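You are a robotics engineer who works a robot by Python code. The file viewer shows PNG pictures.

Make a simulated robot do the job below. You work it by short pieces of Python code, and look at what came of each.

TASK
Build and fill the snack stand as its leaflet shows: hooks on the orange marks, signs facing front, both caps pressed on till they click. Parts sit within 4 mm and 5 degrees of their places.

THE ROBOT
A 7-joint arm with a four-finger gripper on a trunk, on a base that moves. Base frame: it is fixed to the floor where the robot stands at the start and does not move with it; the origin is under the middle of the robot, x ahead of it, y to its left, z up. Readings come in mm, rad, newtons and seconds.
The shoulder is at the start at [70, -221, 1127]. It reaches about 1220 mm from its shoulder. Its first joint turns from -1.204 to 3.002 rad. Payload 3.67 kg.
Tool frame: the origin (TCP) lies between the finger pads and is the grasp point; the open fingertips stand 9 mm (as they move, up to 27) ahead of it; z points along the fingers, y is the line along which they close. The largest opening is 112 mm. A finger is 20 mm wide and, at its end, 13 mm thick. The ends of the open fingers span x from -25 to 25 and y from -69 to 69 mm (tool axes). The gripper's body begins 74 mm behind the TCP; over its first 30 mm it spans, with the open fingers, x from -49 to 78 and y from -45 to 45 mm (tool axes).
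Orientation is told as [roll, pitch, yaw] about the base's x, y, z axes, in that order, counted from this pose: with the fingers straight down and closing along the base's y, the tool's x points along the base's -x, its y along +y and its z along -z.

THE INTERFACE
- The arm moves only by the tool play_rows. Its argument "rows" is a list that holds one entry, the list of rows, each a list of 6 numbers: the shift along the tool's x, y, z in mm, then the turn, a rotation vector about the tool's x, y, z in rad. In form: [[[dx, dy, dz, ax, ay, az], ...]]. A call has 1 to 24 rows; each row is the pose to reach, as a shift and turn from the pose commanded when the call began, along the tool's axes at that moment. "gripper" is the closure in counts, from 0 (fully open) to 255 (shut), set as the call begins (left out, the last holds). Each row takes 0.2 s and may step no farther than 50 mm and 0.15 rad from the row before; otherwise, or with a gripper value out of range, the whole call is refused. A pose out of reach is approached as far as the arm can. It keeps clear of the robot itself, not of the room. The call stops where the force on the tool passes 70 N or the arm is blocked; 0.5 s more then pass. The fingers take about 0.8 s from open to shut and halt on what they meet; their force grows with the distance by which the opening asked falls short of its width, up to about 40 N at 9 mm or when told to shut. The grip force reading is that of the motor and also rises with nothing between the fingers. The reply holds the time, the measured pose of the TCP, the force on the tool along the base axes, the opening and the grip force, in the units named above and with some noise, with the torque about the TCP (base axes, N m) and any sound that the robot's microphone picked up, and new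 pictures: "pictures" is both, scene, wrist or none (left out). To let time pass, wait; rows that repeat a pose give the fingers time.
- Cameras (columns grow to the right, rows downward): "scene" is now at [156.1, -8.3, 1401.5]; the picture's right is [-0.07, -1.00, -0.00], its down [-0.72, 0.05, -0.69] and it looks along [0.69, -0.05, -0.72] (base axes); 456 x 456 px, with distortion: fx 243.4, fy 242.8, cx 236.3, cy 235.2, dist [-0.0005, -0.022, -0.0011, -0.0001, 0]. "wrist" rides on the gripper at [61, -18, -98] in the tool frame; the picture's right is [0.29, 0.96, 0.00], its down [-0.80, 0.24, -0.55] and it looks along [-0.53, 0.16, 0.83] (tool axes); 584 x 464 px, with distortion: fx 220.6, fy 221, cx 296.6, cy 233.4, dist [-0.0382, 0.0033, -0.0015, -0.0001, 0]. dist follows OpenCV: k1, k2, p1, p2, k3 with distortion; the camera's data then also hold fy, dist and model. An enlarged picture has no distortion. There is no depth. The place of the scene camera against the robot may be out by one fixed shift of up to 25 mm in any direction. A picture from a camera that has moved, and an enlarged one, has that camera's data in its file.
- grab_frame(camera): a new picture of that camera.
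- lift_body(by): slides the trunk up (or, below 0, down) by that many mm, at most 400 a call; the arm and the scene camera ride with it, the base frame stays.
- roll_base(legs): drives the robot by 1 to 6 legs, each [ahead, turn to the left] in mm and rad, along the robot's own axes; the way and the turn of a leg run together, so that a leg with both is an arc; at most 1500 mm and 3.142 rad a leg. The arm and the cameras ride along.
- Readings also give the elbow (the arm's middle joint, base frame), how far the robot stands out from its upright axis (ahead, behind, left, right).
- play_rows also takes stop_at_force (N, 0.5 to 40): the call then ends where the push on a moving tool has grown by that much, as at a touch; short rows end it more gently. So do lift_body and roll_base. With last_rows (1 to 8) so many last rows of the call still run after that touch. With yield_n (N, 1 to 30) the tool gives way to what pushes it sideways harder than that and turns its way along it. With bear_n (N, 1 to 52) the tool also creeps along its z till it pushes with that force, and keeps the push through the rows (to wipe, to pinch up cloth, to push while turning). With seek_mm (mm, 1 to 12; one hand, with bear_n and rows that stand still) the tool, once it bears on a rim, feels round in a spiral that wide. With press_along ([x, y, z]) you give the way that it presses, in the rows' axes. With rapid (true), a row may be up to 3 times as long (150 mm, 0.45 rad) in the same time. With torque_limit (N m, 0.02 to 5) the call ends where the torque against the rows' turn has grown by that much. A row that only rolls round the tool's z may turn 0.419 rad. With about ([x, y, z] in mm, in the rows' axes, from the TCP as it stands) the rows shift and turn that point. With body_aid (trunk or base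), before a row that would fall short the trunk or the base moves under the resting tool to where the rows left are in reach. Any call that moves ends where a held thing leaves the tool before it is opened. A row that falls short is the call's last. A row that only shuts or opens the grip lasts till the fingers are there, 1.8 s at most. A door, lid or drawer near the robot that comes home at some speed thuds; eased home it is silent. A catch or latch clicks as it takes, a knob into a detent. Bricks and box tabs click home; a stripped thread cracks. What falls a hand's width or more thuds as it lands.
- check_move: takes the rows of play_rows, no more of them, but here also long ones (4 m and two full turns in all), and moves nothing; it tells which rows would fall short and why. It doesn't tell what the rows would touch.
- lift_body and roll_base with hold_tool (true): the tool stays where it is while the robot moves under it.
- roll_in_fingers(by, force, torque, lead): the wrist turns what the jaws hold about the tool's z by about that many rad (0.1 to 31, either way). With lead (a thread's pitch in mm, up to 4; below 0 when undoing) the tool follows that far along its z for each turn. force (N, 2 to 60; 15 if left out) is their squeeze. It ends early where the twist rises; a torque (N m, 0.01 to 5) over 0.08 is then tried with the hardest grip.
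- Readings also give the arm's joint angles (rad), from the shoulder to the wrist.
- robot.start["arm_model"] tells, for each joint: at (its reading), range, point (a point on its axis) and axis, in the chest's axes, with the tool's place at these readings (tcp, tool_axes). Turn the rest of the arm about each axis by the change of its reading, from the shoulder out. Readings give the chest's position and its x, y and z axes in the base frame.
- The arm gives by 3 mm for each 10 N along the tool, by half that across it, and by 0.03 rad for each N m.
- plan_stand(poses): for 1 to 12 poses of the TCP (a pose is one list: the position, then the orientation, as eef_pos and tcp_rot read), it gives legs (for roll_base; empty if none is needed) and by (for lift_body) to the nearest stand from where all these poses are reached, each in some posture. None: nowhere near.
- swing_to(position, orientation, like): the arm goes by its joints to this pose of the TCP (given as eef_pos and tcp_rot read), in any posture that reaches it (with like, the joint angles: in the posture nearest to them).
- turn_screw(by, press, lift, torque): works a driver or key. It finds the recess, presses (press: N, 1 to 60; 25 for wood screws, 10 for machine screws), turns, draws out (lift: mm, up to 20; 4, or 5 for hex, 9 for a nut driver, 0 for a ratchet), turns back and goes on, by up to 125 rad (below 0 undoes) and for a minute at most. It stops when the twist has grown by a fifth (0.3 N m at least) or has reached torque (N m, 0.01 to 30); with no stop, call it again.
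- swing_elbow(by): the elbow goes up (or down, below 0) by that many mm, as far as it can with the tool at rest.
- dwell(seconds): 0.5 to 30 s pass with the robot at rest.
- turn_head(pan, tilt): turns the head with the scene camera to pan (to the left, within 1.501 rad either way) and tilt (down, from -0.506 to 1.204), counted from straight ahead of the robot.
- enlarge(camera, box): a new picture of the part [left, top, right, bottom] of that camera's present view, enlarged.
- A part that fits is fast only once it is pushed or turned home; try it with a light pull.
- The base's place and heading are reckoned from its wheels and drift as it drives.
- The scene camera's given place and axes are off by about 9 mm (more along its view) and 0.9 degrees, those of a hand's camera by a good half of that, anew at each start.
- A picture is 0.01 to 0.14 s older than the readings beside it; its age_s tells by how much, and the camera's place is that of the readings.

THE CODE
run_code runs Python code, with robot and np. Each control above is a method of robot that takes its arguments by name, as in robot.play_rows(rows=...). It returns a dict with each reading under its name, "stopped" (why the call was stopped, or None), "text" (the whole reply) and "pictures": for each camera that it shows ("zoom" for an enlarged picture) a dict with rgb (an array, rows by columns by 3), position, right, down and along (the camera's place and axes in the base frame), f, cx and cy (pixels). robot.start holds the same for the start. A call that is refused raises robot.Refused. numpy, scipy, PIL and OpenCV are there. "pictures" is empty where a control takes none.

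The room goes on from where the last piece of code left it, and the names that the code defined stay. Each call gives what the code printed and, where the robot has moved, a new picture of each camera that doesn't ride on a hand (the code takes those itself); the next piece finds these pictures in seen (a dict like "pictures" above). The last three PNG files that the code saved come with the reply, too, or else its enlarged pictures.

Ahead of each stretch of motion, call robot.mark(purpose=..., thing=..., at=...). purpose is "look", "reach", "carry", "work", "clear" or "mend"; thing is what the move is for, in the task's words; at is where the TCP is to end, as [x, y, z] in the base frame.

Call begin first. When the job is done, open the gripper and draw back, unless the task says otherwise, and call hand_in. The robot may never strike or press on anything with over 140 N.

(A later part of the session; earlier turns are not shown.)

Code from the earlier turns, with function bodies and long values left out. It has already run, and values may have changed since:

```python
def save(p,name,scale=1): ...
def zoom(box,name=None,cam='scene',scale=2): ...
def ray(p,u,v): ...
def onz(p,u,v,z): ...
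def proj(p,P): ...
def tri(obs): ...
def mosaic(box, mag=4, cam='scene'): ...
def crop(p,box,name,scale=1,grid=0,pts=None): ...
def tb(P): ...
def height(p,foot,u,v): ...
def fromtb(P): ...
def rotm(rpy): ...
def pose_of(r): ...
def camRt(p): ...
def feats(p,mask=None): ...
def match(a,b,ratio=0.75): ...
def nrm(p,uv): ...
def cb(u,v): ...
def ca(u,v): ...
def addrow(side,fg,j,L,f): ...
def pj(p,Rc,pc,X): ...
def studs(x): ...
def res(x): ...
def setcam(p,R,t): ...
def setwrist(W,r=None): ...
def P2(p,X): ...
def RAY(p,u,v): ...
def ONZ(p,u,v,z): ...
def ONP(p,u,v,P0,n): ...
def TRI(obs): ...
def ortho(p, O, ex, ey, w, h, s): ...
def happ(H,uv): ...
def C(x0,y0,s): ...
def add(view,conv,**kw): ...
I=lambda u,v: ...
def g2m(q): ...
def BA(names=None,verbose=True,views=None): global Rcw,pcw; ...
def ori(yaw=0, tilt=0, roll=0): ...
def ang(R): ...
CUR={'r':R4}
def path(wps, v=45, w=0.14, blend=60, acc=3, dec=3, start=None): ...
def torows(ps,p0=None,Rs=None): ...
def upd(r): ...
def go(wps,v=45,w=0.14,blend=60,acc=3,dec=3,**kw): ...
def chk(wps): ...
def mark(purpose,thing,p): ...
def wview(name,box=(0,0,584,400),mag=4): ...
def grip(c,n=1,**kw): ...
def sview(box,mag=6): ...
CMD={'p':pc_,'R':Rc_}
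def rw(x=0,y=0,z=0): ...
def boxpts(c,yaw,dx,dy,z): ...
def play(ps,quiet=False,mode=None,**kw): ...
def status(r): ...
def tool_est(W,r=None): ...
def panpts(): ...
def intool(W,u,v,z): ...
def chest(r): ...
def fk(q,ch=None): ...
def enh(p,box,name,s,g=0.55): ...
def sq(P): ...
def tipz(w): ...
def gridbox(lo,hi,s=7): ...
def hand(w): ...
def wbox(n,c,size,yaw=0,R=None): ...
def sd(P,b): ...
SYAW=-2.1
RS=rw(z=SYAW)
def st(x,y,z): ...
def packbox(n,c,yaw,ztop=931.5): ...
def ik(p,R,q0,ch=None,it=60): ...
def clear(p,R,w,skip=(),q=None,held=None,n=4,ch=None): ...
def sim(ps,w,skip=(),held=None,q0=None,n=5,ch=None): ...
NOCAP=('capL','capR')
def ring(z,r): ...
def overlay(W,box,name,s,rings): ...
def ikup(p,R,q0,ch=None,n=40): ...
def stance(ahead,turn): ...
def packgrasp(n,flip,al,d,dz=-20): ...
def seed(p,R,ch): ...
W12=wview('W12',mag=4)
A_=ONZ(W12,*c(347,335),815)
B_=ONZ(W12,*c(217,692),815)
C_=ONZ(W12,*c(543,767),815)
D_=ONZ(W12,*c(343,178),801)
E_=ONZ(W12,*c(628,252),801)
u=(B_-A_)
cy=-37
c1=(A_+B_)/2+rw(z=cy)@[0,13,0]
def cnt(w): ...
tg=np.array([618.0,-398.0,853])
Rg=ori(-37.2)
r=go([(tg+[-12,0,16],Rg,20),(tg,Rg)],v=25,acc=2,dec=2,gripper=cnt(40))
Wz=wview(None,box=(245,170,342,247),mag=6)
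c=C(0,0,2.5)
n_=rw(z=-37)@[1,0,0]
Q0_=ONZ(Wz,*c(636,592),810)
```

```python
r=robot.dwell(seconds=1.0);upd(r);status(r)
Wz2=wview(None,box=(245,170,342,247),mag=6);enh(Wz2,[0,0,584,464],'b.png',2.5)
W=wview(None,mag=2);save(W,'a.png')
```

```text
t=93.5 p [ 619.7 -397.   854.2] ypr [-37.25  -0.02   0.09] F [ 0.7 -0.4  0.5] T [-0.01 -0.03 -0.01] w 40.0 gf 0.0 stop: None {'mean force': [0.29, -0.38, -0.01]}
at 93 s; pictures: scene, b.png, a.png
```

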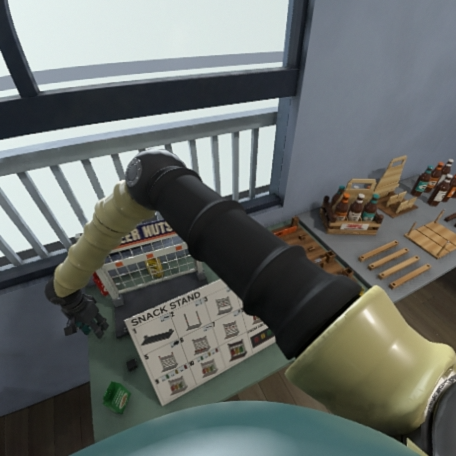

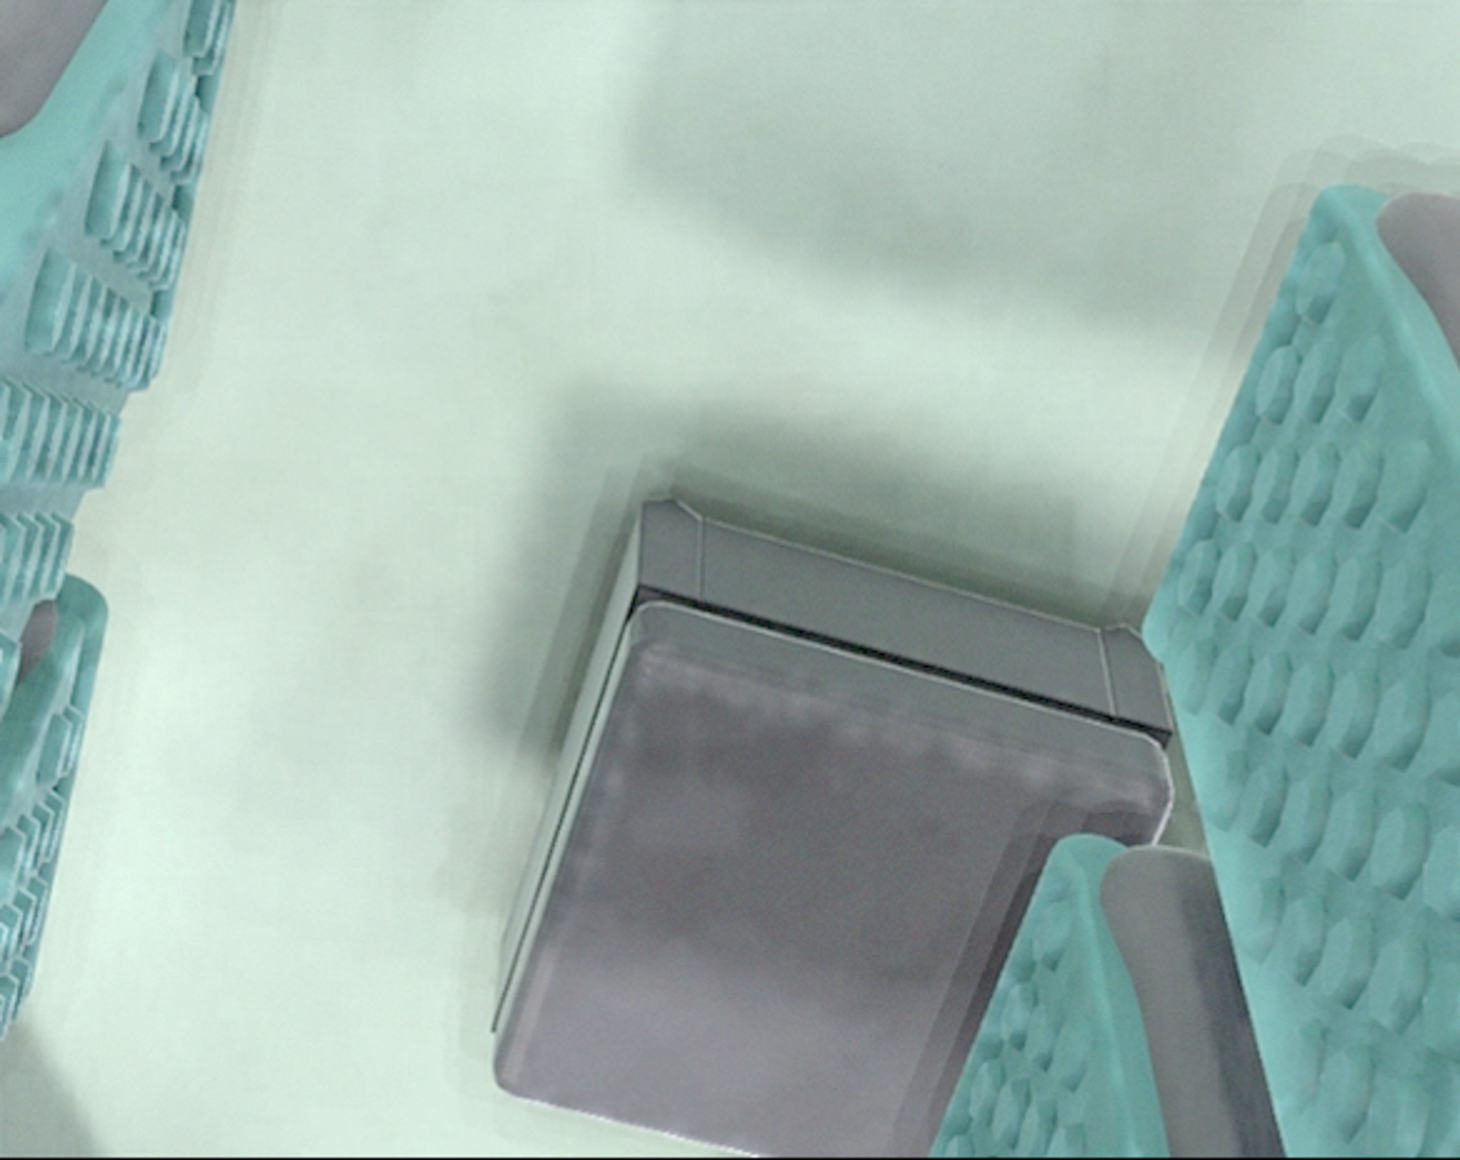

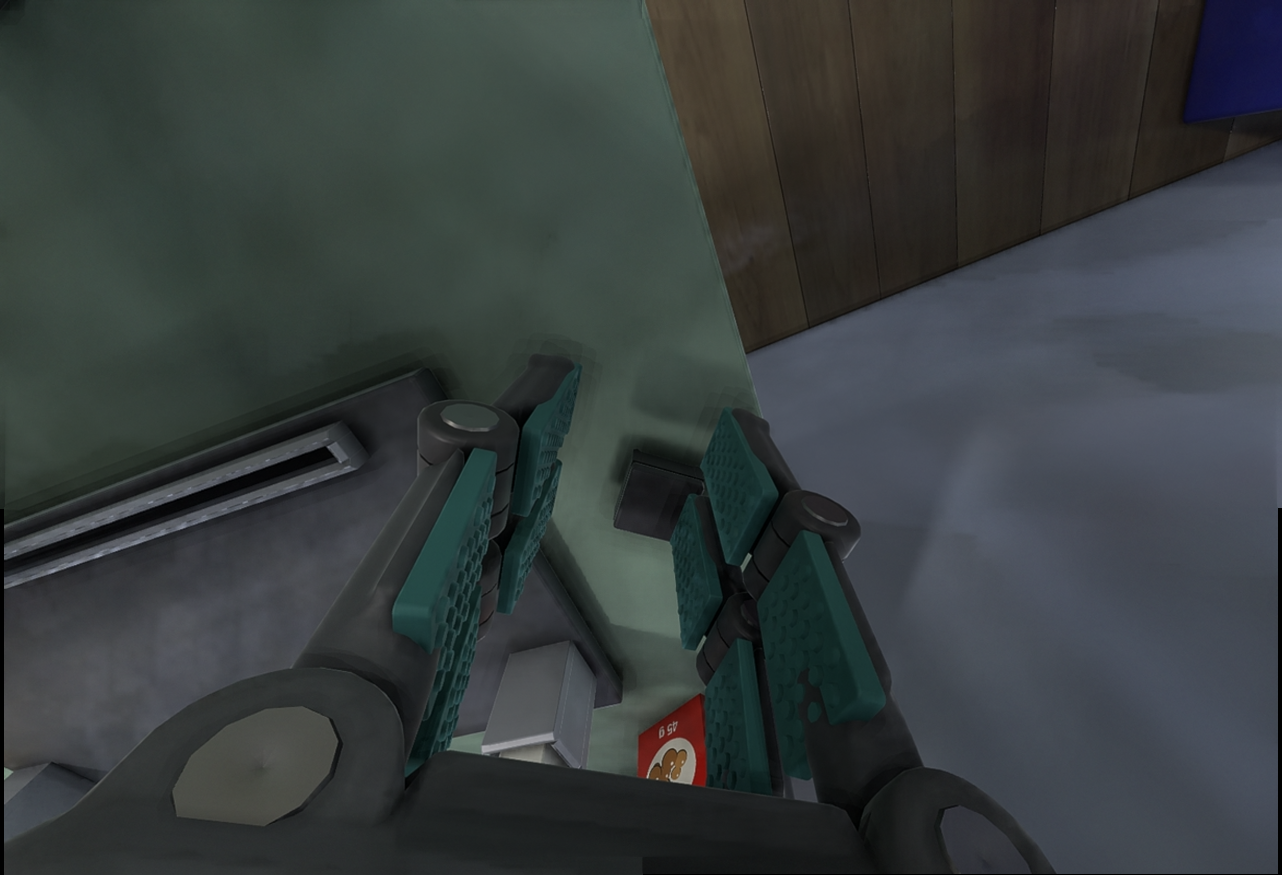

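```python
tg=np.array([645.3,-397.7,831]);Rg=ori(-38)
wp=[(tg+[0,0,20],Rg,8),(tg,Rg)];sim(path(wp,v=15),40,NOCAP)
mark('reach','cap',tg)
r=go(wp,v=15,acc=1,dec=2)
Wz=wview(None,box=(245,180,342,257),mag=6);enh(Wz,[0,0,584,464],'a.png',2)
```

```text
5 rows; ik err 0.1 q [ 1.62 -0.23  0.69  1.19 -1.09 -0.78  1.86] [(3.5, 'finger', 'table', 4), (9.7, 'finger', 'base', 3), (31.3, 'knuckle', 'base', 4), (32.7, 'forearm', 'postL', 2), (37.8, 'body', 'postL', 3)]
t=94.7 p [ 644.8 -397.9  830.9] ypr [-37.68   0.13  -0.41] F [ 0.2  0.1 -0.1] T [-0.01  0.01  0.  ] w 40.0 gf 0.0 stop: None {}
at 95 s; pictures: scene, a.png
```

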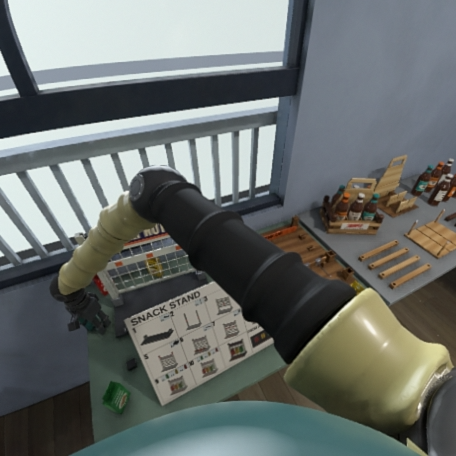

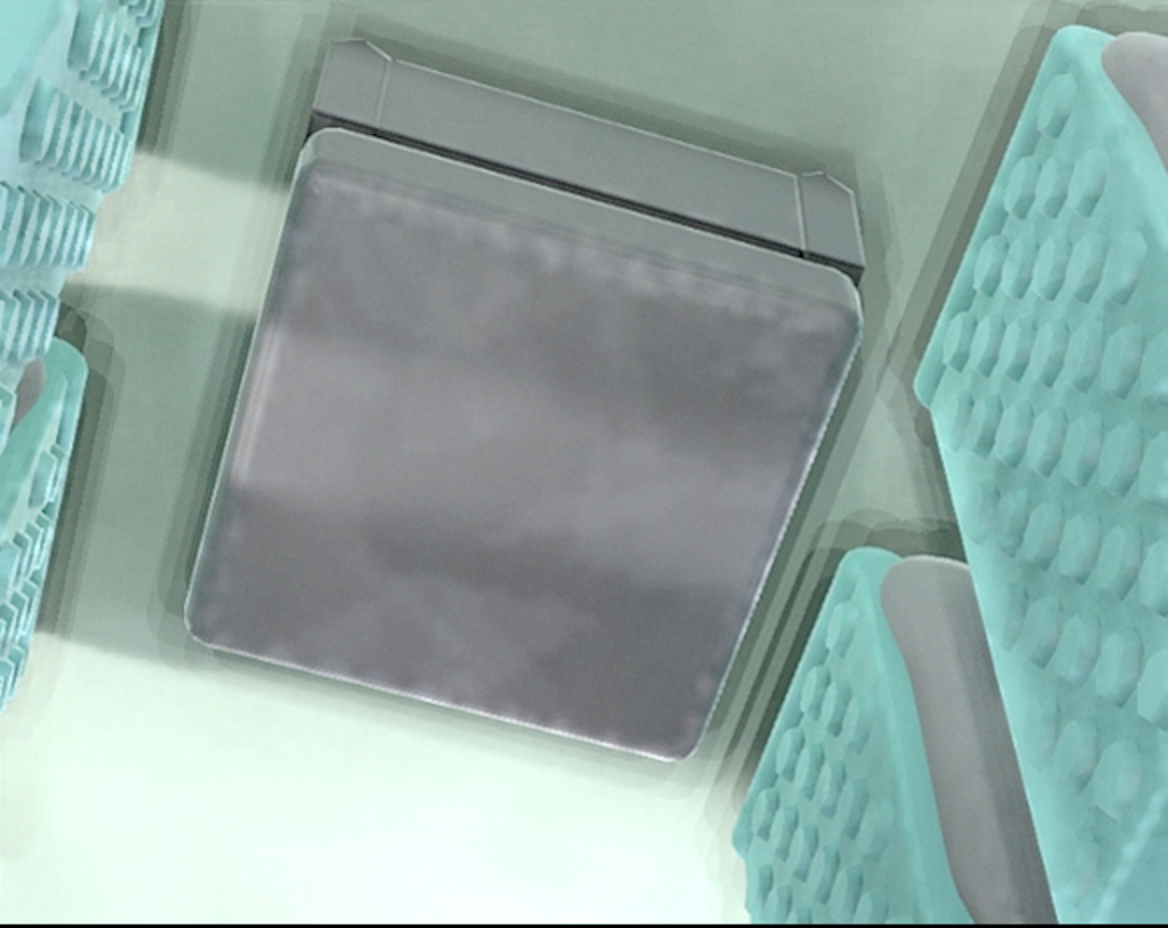

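```python
r=grip(255)
Wc=wview(None,box=(245,180,342,257),mag=6);enh(Wc,[0,0,584,464],'a.png',2)
CAPG={'p':CUR['p'].copy(),'R':CUR['R'].copy()}
p=CUR['p'].copy()
postR=np.array([701.7,-805.3,1172]);postL=np.array([714.3,-475.0,1172])
hover=postR+[0,0,30+45]
capheld=gridbox([-13,-13,16],[13,13,30])
wp=[(p+[-5,3,60],CUR['R'],40),(np.array([625,-420,1170]),ori(-20),110),(np.array([660,-640,1275]),ori(SYAW),120),(hover+[0,15,22],ori(SYAW),25),(hover,ori(SYAW))]
ps=path(wp,v=47);sim(ps,26,NOCAP+('table',),held=capheld);chk(wp)
```

```text
t=95.2 p [ 644.8 -397.8  830.8] ypr [-37.67   0.14  -0.41] F [ 0.3 -0.1 -0.7] T [-0.01 -0.01  0.04] w 26.9 gf 39.8 stop: None {'mean force': [0.19, -0.11, 0.27]}
18 rows; ik err 0.2 q [ 2.17  0.58  0.87  1.68 -1.09 -1.22  0.86] [(17.8, 'finger', 'base', 0), (33.7, 'held', 'base', 0), (34.5, 'forearm', 'postL', 0), (35.6, 'finger', 'postL', 9), (39.8, 'body', 'postL', 0)]
every row is in reach
at 95 s; pictures: scene, a.png
```

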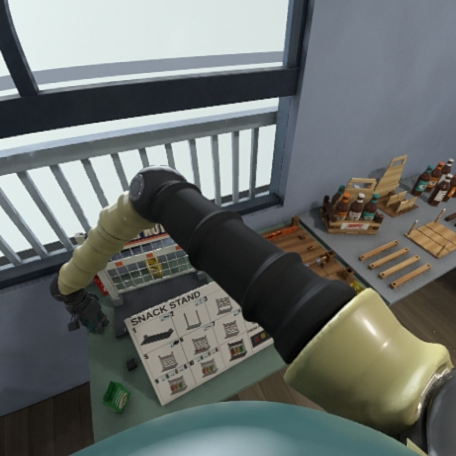

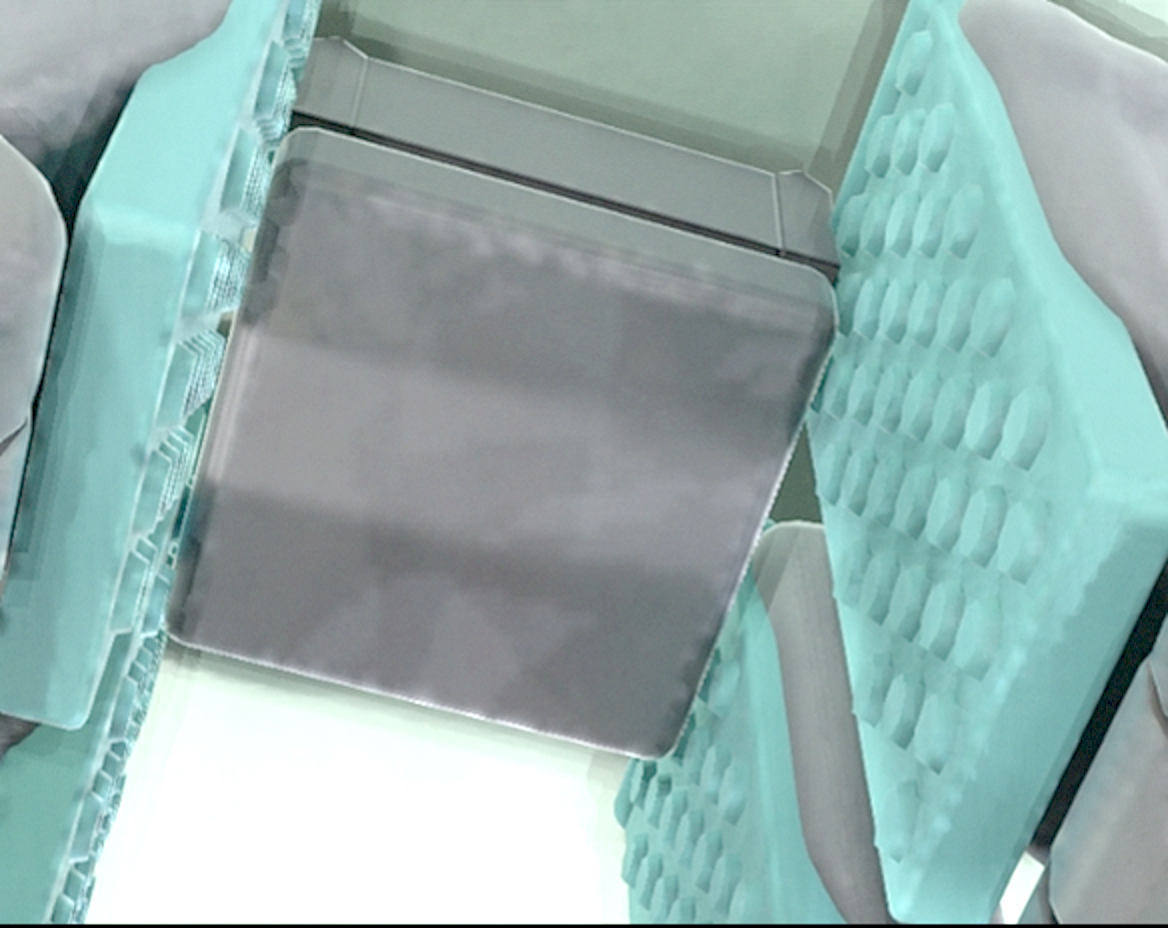

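```python
c=C(0,0,2)
for z in (20,21,22): print(z,intool(Wc,*c(290,112),z),intool(Wc,*c(840,269),z))
print(intool(Wc,*c(172,637),16.3),intool(Wc,*c(668,760),16.3))
mark('carry','cap',hover)
r=play(ps)
W13=wview('W13',mag=4)
crop(W13,[0,0,W13['rgb'].shape[1],W13['rgb'].shape[0]],'a.png',0.6,pts=P2(W13,boxpts(postR,SYAW,20,20,1172)))
Wz=wview(None,box=(250,150,347,227),mag=6);crop(Wz,[0,0,584,464],'b.png',2.5,pts=P2(Wz,boxpts(postR,SYAW,20,20,1172)))
print(CMD['p'],r['joint angles'])
```

```text
20 [ 13.06  -12.874  20.   ] [12.735 13.469 20.   ]
21 [ 12.63  -12.881  21.   ] [12.302 13.696 21.   ]
22 [ 12.2   -12.887  22.   ] [11.869 13.923 22.   ]
[-13.85  -12.435  16.3  ] [-14.122  13.25   16.3  ]
t=99.3 p [ 700.2 -802.1 1247. ] ypr [-2.15 -0.1  -0.03] F [ 0.1 -0.6 -0.1] T [0.   0.   0.01] w 26.9 gf 39.7 stop: None {}
[ 701.7 -805.3 1247. ] [2.164, 0.581, 0.88, 1.681, -1.091, -1.223, 0.867]
at 99 s; pictures: scene, a.png, b.png
```

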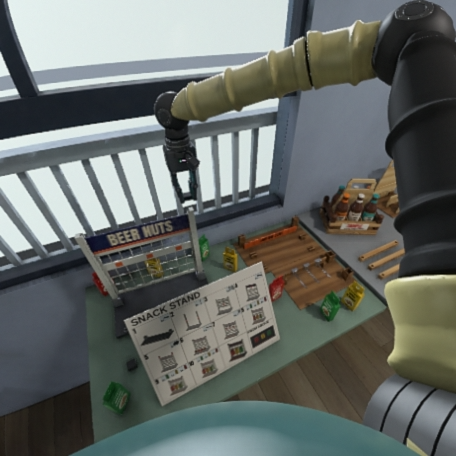

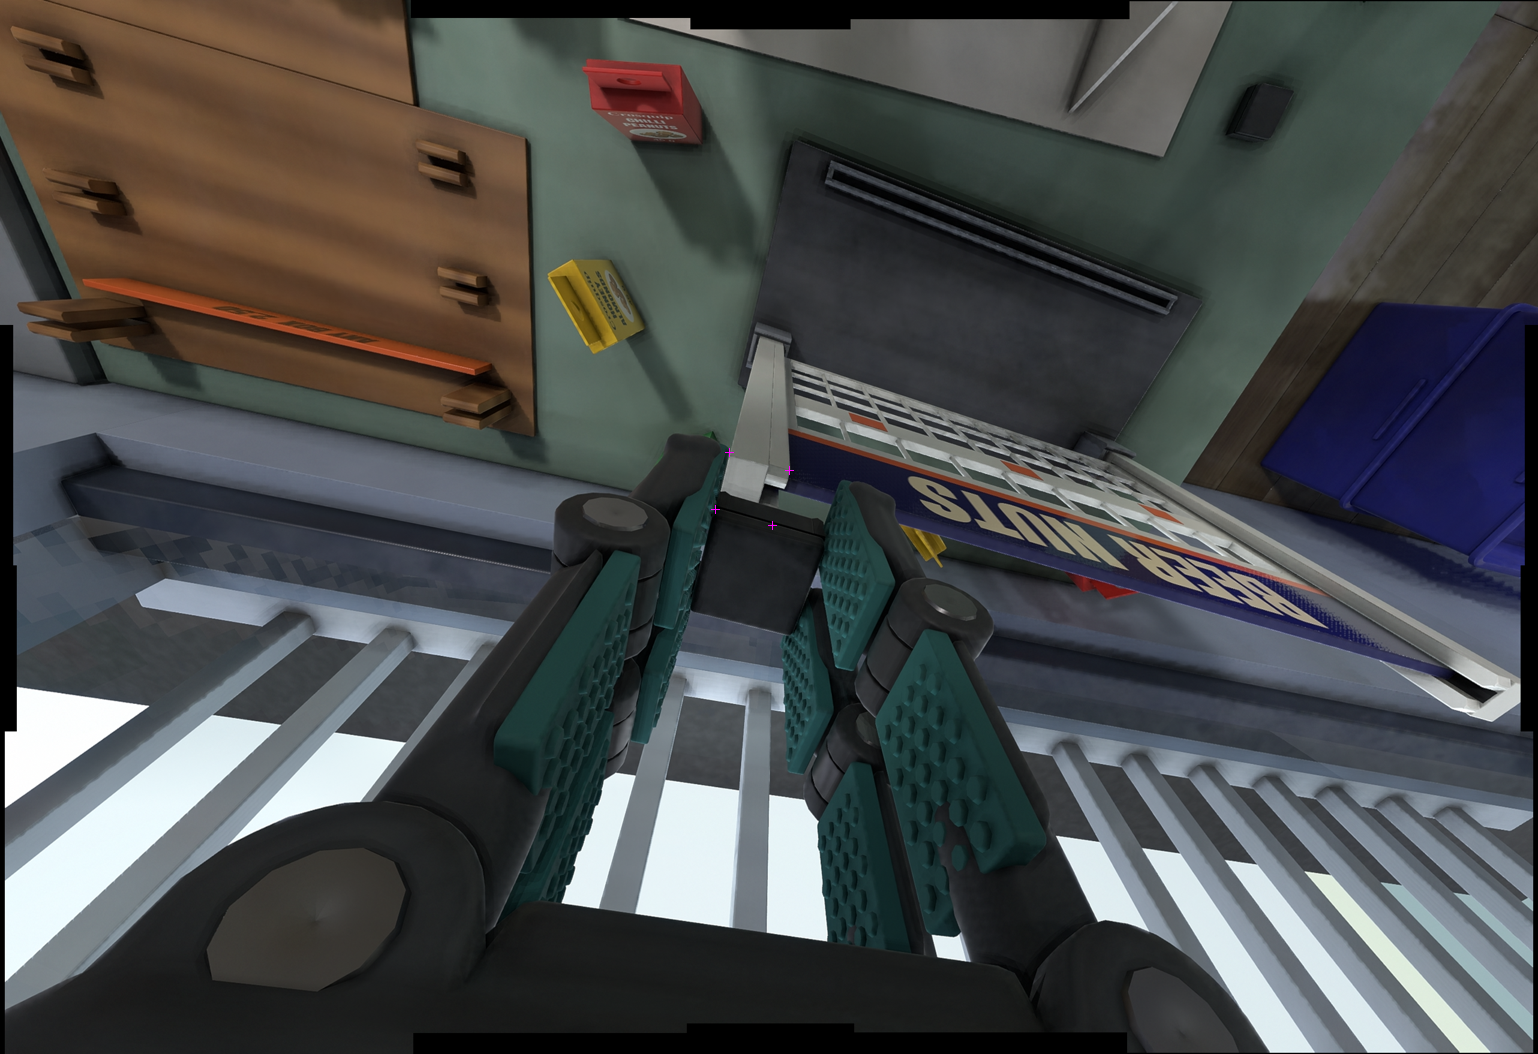

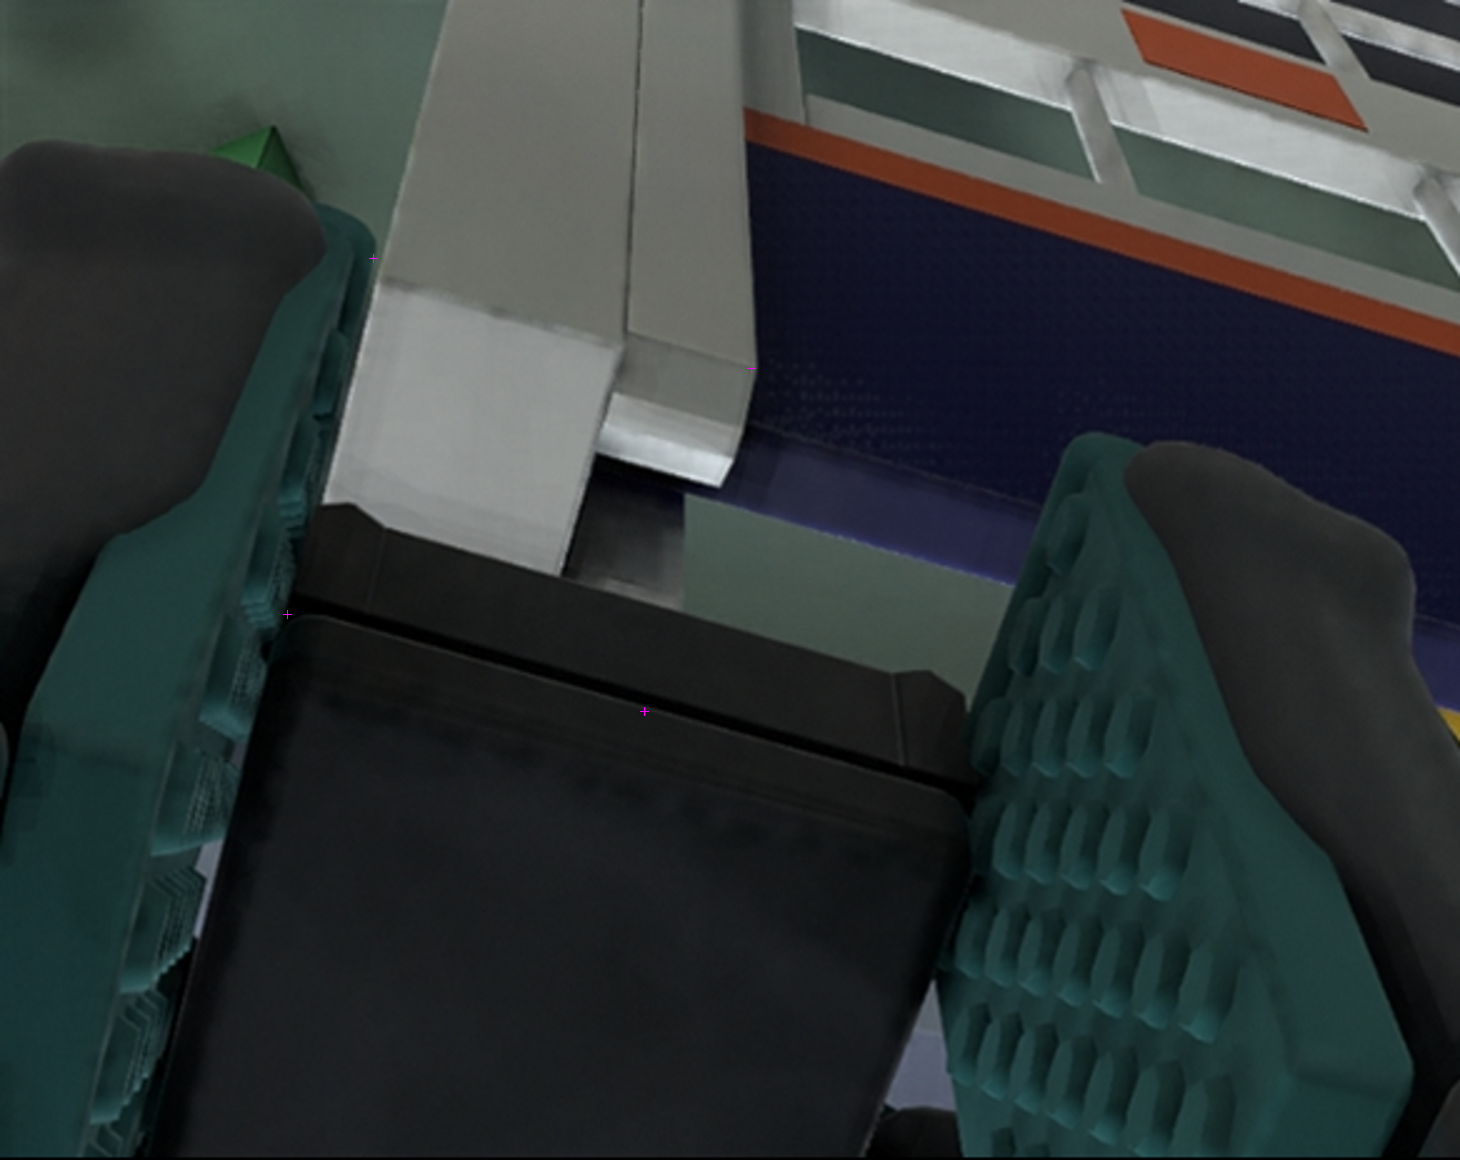

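```python
c=C(0,0,2.5)
Q=np.array([ONZ(Wz,*c(*u),1172) for u in ((382,281),(622,348),(562,572))]+[ONZ(Wz,*c(*u),1168.5) for u in ((756,367),)]);print(Q)
pc=Q[0]+RS@[10,10,0];print(pc)
Rg=ori(SYAW,0.1,0.3)
tg=pc-Rg@[-0.6,0.35,0];tg[2]=1172+30.3+4
r=go([(tg+[0,0,15],Rg,10),(tg,Rg)],v=18,acc=1,dec=2)
Wz=wview(None,box=(250,150,347,227),mag=6);crop(Wz,[0,0,584,464],'b.png',2.5,pts=P2(Wz,boxpts(pc,SYAW,20,20,1172)))
S=sview([155,165,231,241]);crop(S,[130,100,330,330],'a.png',5)
```

```text
[[ 692.377 -814.264 1172.   ]
 [ 692.717 -801.625 1172.   ]
 [ 705.328 -801.87  1172.   ]
 [ 693.088 -794.33  1168.5  ]]
[ 702.737 -804.637 1172.   ]
t=100.2 p [ 703.3 -804.7 1207.7] ypr [-2.12  0.04  0.33] F [0.1 0.2 0. ] T [0.02 0.01 0.04] w 26.9 gf 39.8 stop: None {}
at 100 s; pictures: scene, b.png, a.png
```

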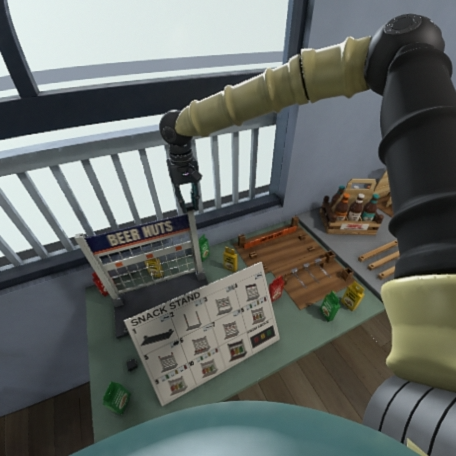

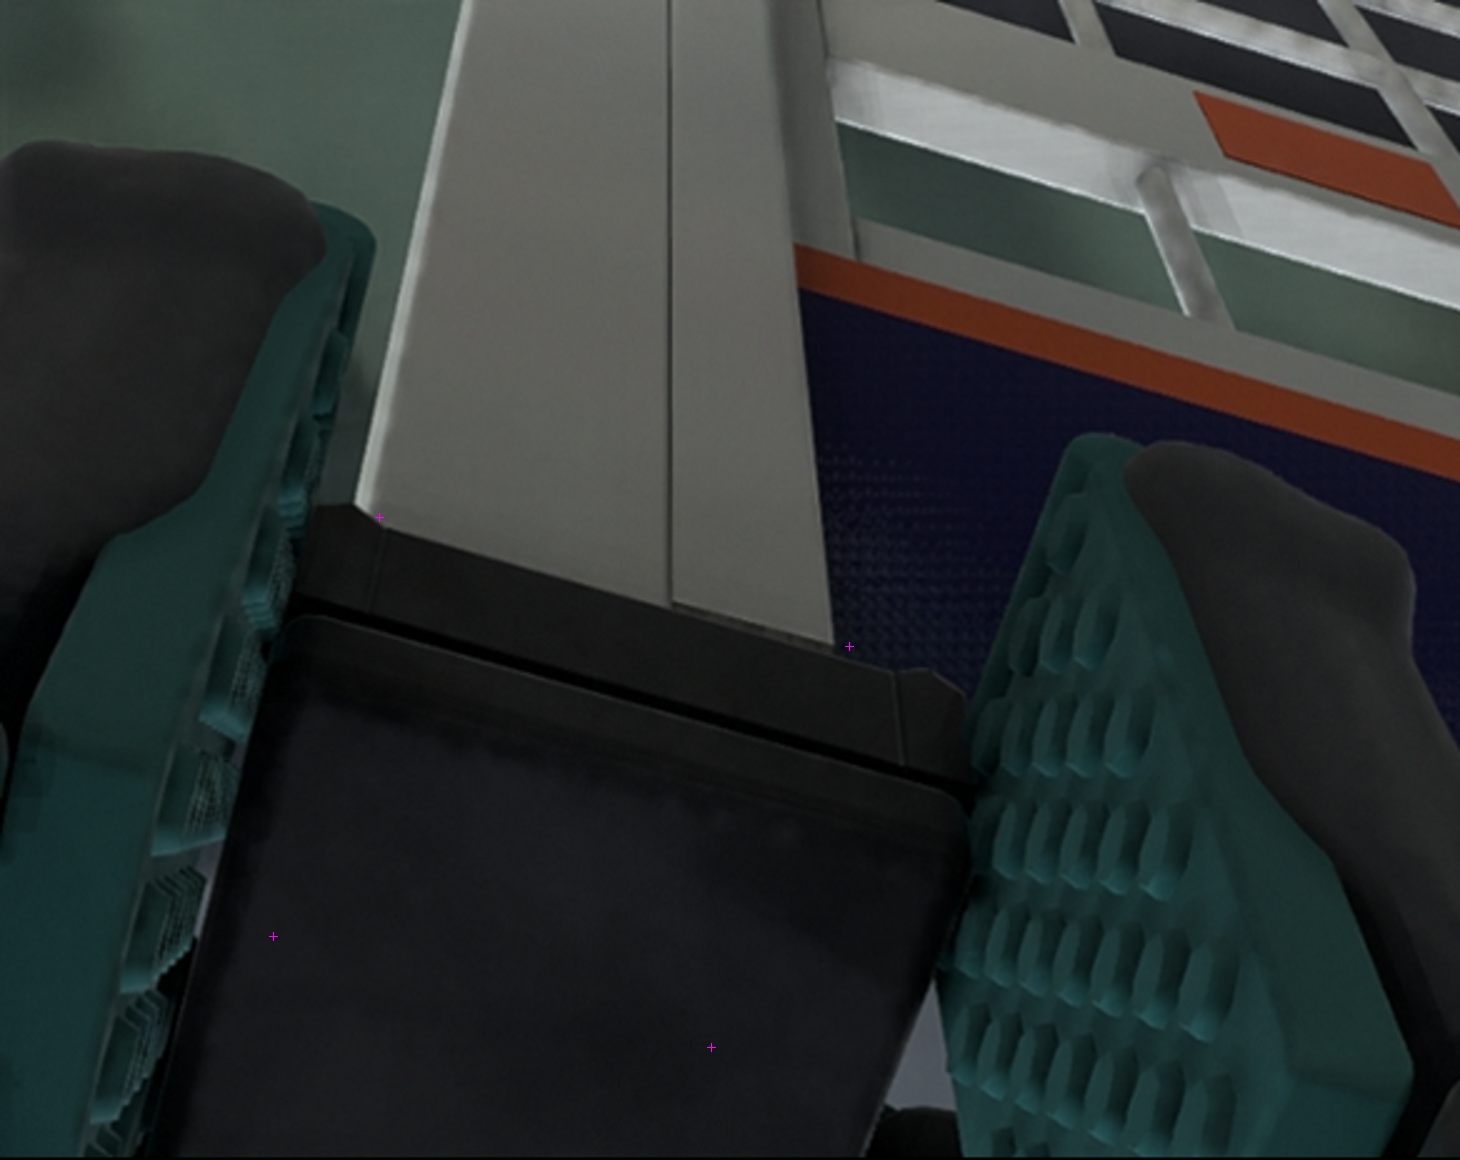

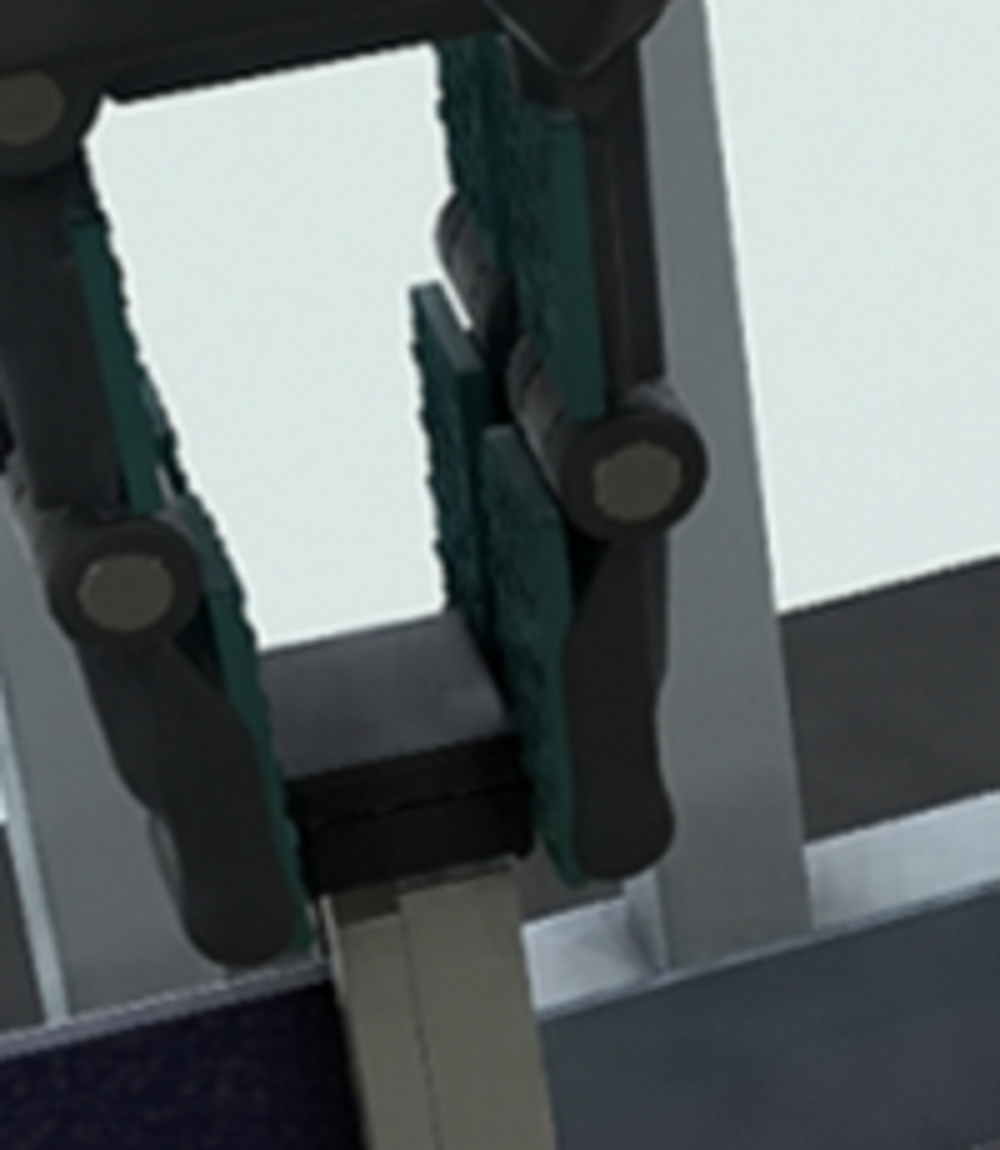

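```python
c=C(0,0,2.5)
zt=CUR['p'][2]-1168.5
a1=intool(Wz,*c(834,645),zt);a2=intool(Wz,*c(673,601),zt);print(a1,a2)
cen=a1+[-10,-10,0];print('post centre in tool',cen)
d=CUR['R']@np.array([cen[0]+0.6,cen[1]-0.35,0]);print(d)
p=CUR['p']+d*[0.6,1,0]
mark('work','cap',[p[0],p[1],1193])
r=go([(p-[0,0,2],CUR['R'],1),(p-[0,0,24],CUR['R'])],v=2.5,acc=1,dec=0,stop_at_force=10)
print(r['text'][-400:])
Wz=wview(None,box=(250,150,347,227),mag=6);crop(Wz,[0,0,584,464],'b.png',2)
S=sview([155,165,231,241]);crop(S,[130,100,330,330],'a.png',4)
```

```text
[ 9.143  9.764 39.16 ] [ 9.108  2.628 39.16 ]
post centre in tool [-0.857 -0.236 39.16 ]
[ 0.235 -0.595 -0.003]
t=102.5 p [ 702.2 -805.8 1195. ] ypr [-2.18 -0.02  0.15] F [-0.1  0.4  0.5] T [-0.13  0.07 -0.03] w 26.9 gf 40.4 stop: stopped in row 9: the force on the tool changed by as much as was asked; the commanded pos {'heard': 'snap'}
, y, heading: [378.2, -506.8, 0.763]
stands out: [853.0, 280.0, 300.0, 581.0]
chest position: [378.2, -509.9, 1386.5]
chest axes: [[0.7235, 0.6903, 0.0001], [-0.6903, 0.7235, 0.0004], [0.0002, -0.0004, 1.0]]
head pan, tilt: [-0.422, 0.749]
heard: snap
stopped in row 9: the force on the tool changed by as much as was asked; the commanded pose now lies on the row's line, as far along as the tool got
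at 102 s; pictures: scene, b.png, a.png
```

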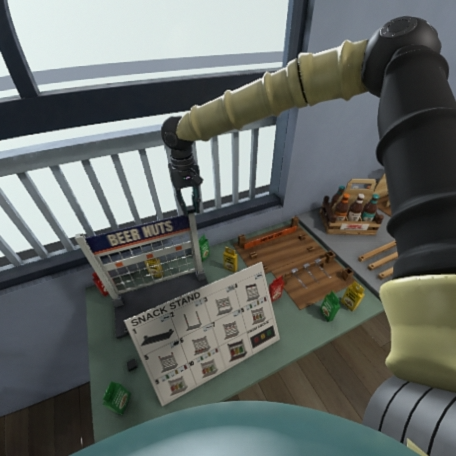

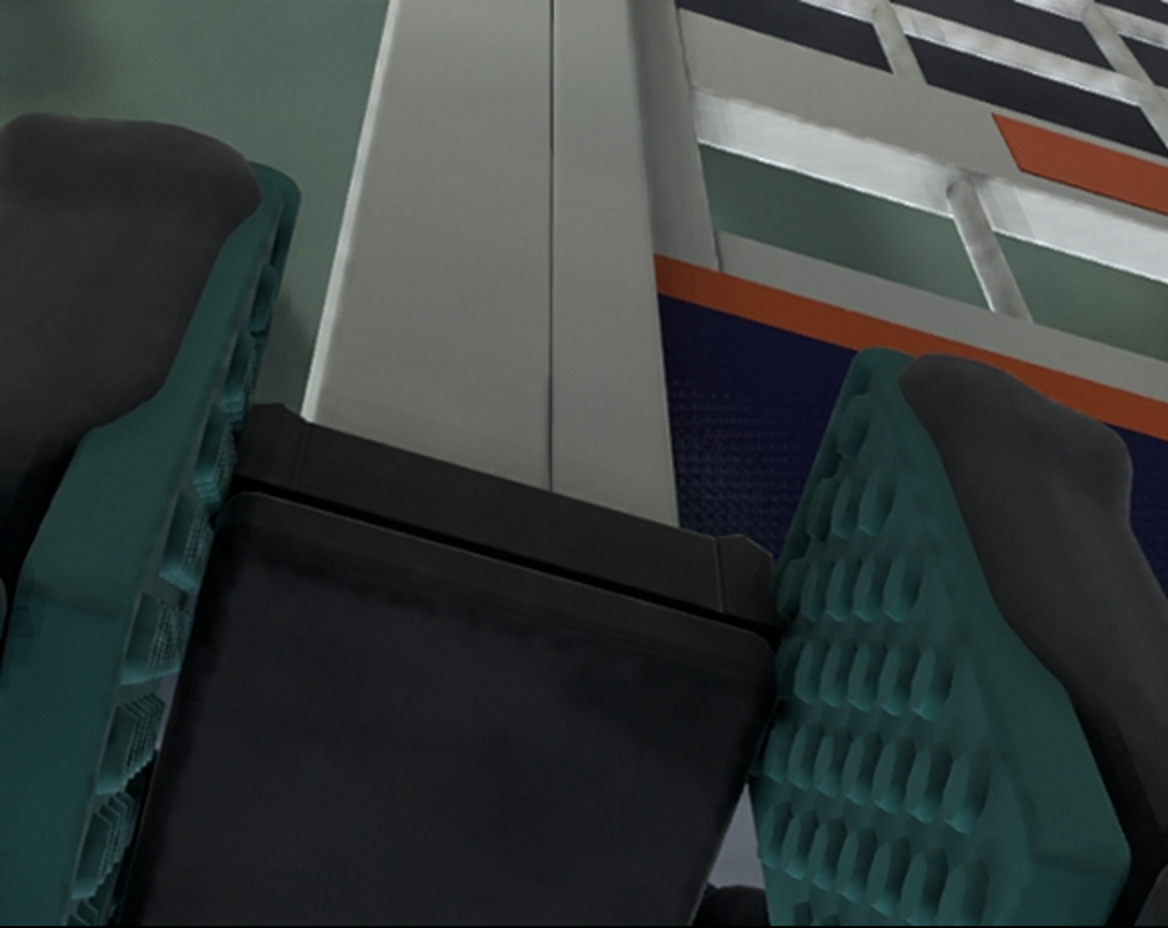

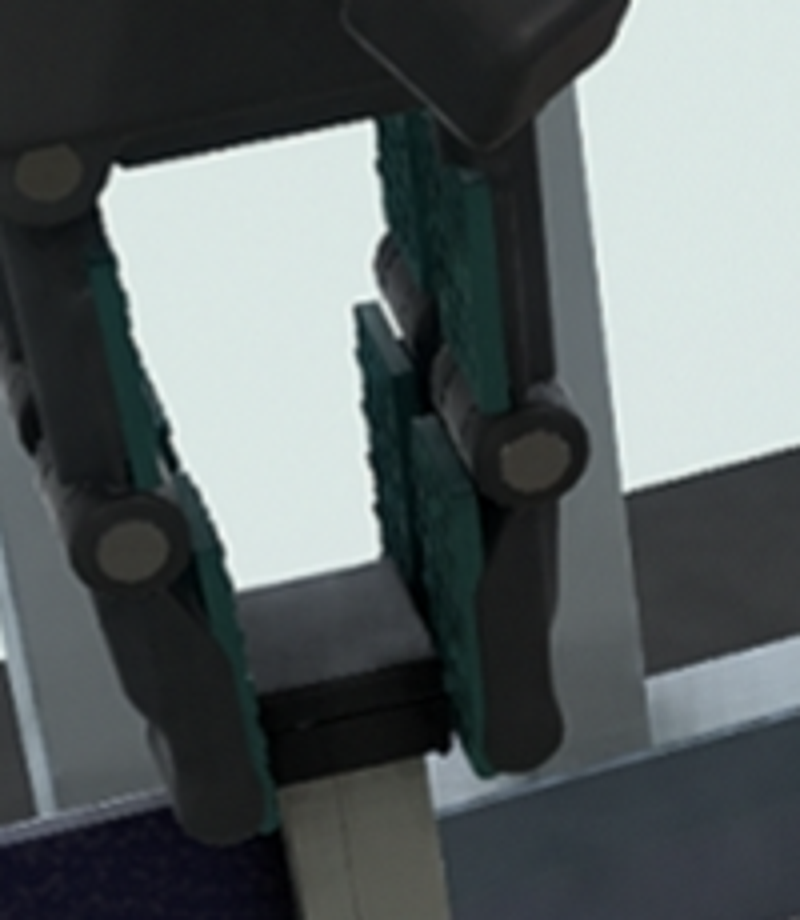

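```python
p=CUR['p'].copy();Rg=CUR['R'].copy()
r=play([(p+[0,0,3],Rg)]*3)
Wz=wview(None,box=(250,150,347,227),mag=6);crop(Wz,[0,0,584,464],'b.png',2)
```

```text
t=103.1 p [ 703.8 -806.6 1196.3] ypr [-2.22 -0.07  0.15] F [ 0.   0.  -4.1] T [-0.13  0.03  0.02] w 26.9 gf 40.1 stop: None {'mean force': [0.07, -0.23, -4.27]}
at 103 s; pictures: scene, b.png
```

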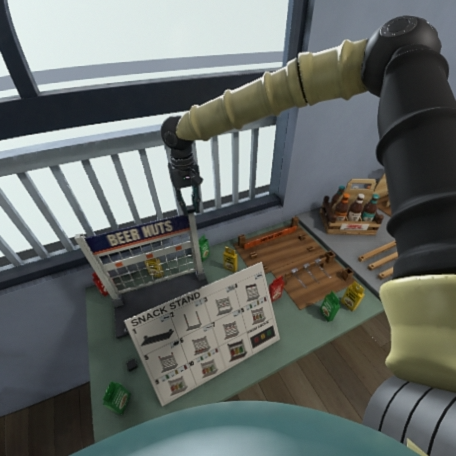

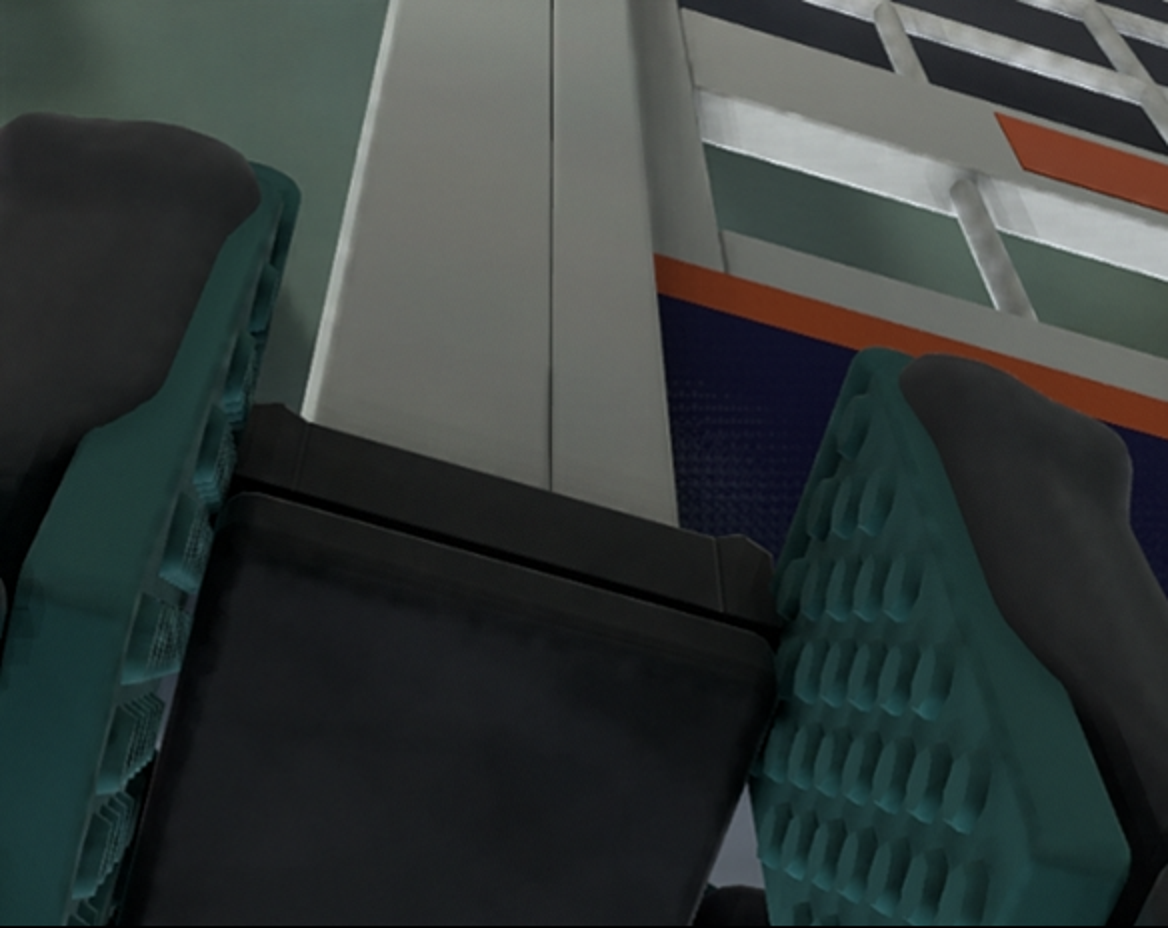

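```python
r=play([(CUR['p']+[-0.5,0.5,-3.3],CUR['R'])]*1)
mark('clear','cap',CUR['p']+[0,0,60])
r=grip(cnt(44))
r=go((CUR['p']+[0,0,55],CUR['R']),v=30,acc=1,dec=2)
W14=wview('W14',mag=4);crop(W14,[0,0,W14['rgb'].shape[1],W14['rgb'].shape[0]],'a.png',0.6)
crop(W13,[1300,200,2050,600],'b.png',2.4)
q=np.array(r['joint angles'])
for ah,tn in((0,0.6),(30,0.6),(50,0.6)):
    ch=stance(ah,tn);print('stance',ah,tn,ch[0].round(0),fk(q,ch)[0].round(0))
    for nm,p,R,w,sk in [('cap2',np.array([460.7,-488.6,830]),ori(5.3),44,('table',)),('cap2',np.array([460.7,-488.6,832]),ori(95.3,-8),44,('table',))]+[(f'{n} f{f} a{al} d{d}',*packgrasp(n,f,al,d,-12)[:2],65,(n,n+'t')) for n,f,al,d in(('r1',1,10,5),('y1',1,10,3),('g2',0,12,20))]:
        qq,e=ikup(p,R,seed(p,R,ch),ch);print('  ',nm,'e%.0f'%e,qq.round(2),clear(p,R,w,sk,qq,n=3,ch=ch))
```

```text
t=103.5 p [ 703.8 -806.3 1194.4] ypr [-2.17 -0.03  0.13] F [-0.1 -0.6 -0.8] T [-0.16  0.07 -0.02] w 26.9 gf 39.7 stop: None {}
t=104.1 p [ 702.5 -806.2 1195.7] ypr [-2.18  0.01  0.13] F [ 0.4 -1.1  0.1] T [ 0.02  0.01 -0.04] w 44.0 gf 0.0 stop: None {'mean force': [0.28, -0.59, -0.25]}
t=105.3 p [ 701.3 -804.8 1249.7] ypr [-2.14  0.15  0.3 ] F [ 0.3 -0.4  0. ] T [0.01 0.01 0.02] w 44.0 gf 0.0 stop: None {}
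stance 0 0.6 [ -84. -629. 1387.] [ 662. -330. 1250.]
   cap2 e0 [ 1.92 -0.07  0.02  2.08 -0.02  0.16  0.6 ] [(9.4, 'forearm', 'leaflet'), (9.9, 'body', 'leaflet'), (11.5, 'cam', 'leaflet')]
   cap2 e0 [ 1.93 -0.12  0.05  2.04  1.25  0.12 -2.19] [(20.1, 'body', 'g2'), (21.9, 'knuckle', 'g2'), (30.5, 'body', 'g2t')]
   r1 f1 a10 d5 e0 [ 1.81  0.28  0.18  1.19 -0.36 -0.82 -3.  ] [(2.5, 'knuckle', 'wall'), (8.5, 'finger', 'wall'), (14.1, 'forearm', 'capL')]
   y1 f1 a10 d3 e0 [ 1.93  0.41 -0.15  1.44  0.23 -0.6  -2.54] [(-0.0, 'knuckle', 'wall'), (6.8, 'finger', 'wall'), (10.3, 'cam', 'glass')]
   g2 f0 a12 d20 e0 [ 2.01 -0.21  0.14  2.36  0.01  0.57 -0.15] [(26.4, 'knuckle', 'leaflet'), (31.2, 'body', 'leaflet'), (34.4, 'finger', 'leaflet')]
stance 30 0.6 [ -55. -620. 1387.] [ 690. -322. 1250.]
   cap2 e0 [ 1.92 -0.1   0.03  2.13 -0.01  0.22  0.61] [(9.4, 'forearm', 'leaflet'), (9.9, 'body', 'leaflet'), (11.5, 'cam', 'leaflet')]
   cap2 e0 [ 1.92 -0.15  0.05  2.1   0.88  0.14 -1.79] [(20.1, 'body', 'g2'), (21.9, 'knuckle', 'g2'), (30.5, 'body', 'g2t')]
   r1 f1 a10 d5 e0 [ 1.85  0.26  0.14  1.29 -0.33 -0.75 -2.99] [(2.5, 'knuckle', 'wall'), (8.5, 'finger', 'wall'), (20.4, 'cam', 'glass')]
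   y1 f1 a10 d3 e0 [ 1.96  0.42 -0.16  1.52  0.24 -0.54 -2.57] [(-0.0, 'knuckle', 'wall'), (6.8, 'finger', 'wall'), (10.3, 'cam', 'glass')]
   g2 f0 a12 d20 e0 [ 1.99 -0.22  0.17  2.4   0.07  0.63 -0.19] [(26.4, 'knuckle', 'leaflet'), (31.2, 'body', 'leaflet'), (34.4, 'finger', 'leaflet')]
stance 50 0.6 [ -36. -615. 1387.] [ 709. -316. 1250.]
   cap2 e0 [ 1.91 -0.11  0.04  2.17 -0.    0.26  0.62] [(9.4, 'forearm', 'leaflet'), (9.9, 'body', 'leaflet'), (11.5, 'cam', 'leaflet')]
   cap2 e0 [ 1.92 -0.17  0.06  2.13  0.68  0.16 -1.56] [(20.1, 'body', 'g2'), (21.9, 'knuckle', 'g2'), (30.5, 'body', 'g2t')]
   r1 f1 a10 d5 e0 [ 1.87  0.24  0.11  1.36 -0.31 -0.71 -2.99] [(2.5, 'knuckle', 'wall'), (8.5, 'finger', 'wall'), (20.4, 'cam', 'glass')]
   y1 f1 a10 d3 e0 [ 1.98  0.41 -0.18  1.58  0.27 -0.5  -2.6 ] [(-0.0, 'knuckle', 'wall'), (6.8, 'finger', 'wall'), (10.3, 'cam', 'glass')]
   g2 f0 a12 d20 e0 [ 1.97 -0.23  0.19  2.42  0.11  0.67 -0.21] [(26.4, 'knuckle', 'leaflet'), (31.2, 'body', 'leaflet'), (34.4, 'finger', 'leaflet')]
at 105 s; pictures: scene, a.png, b.png
```

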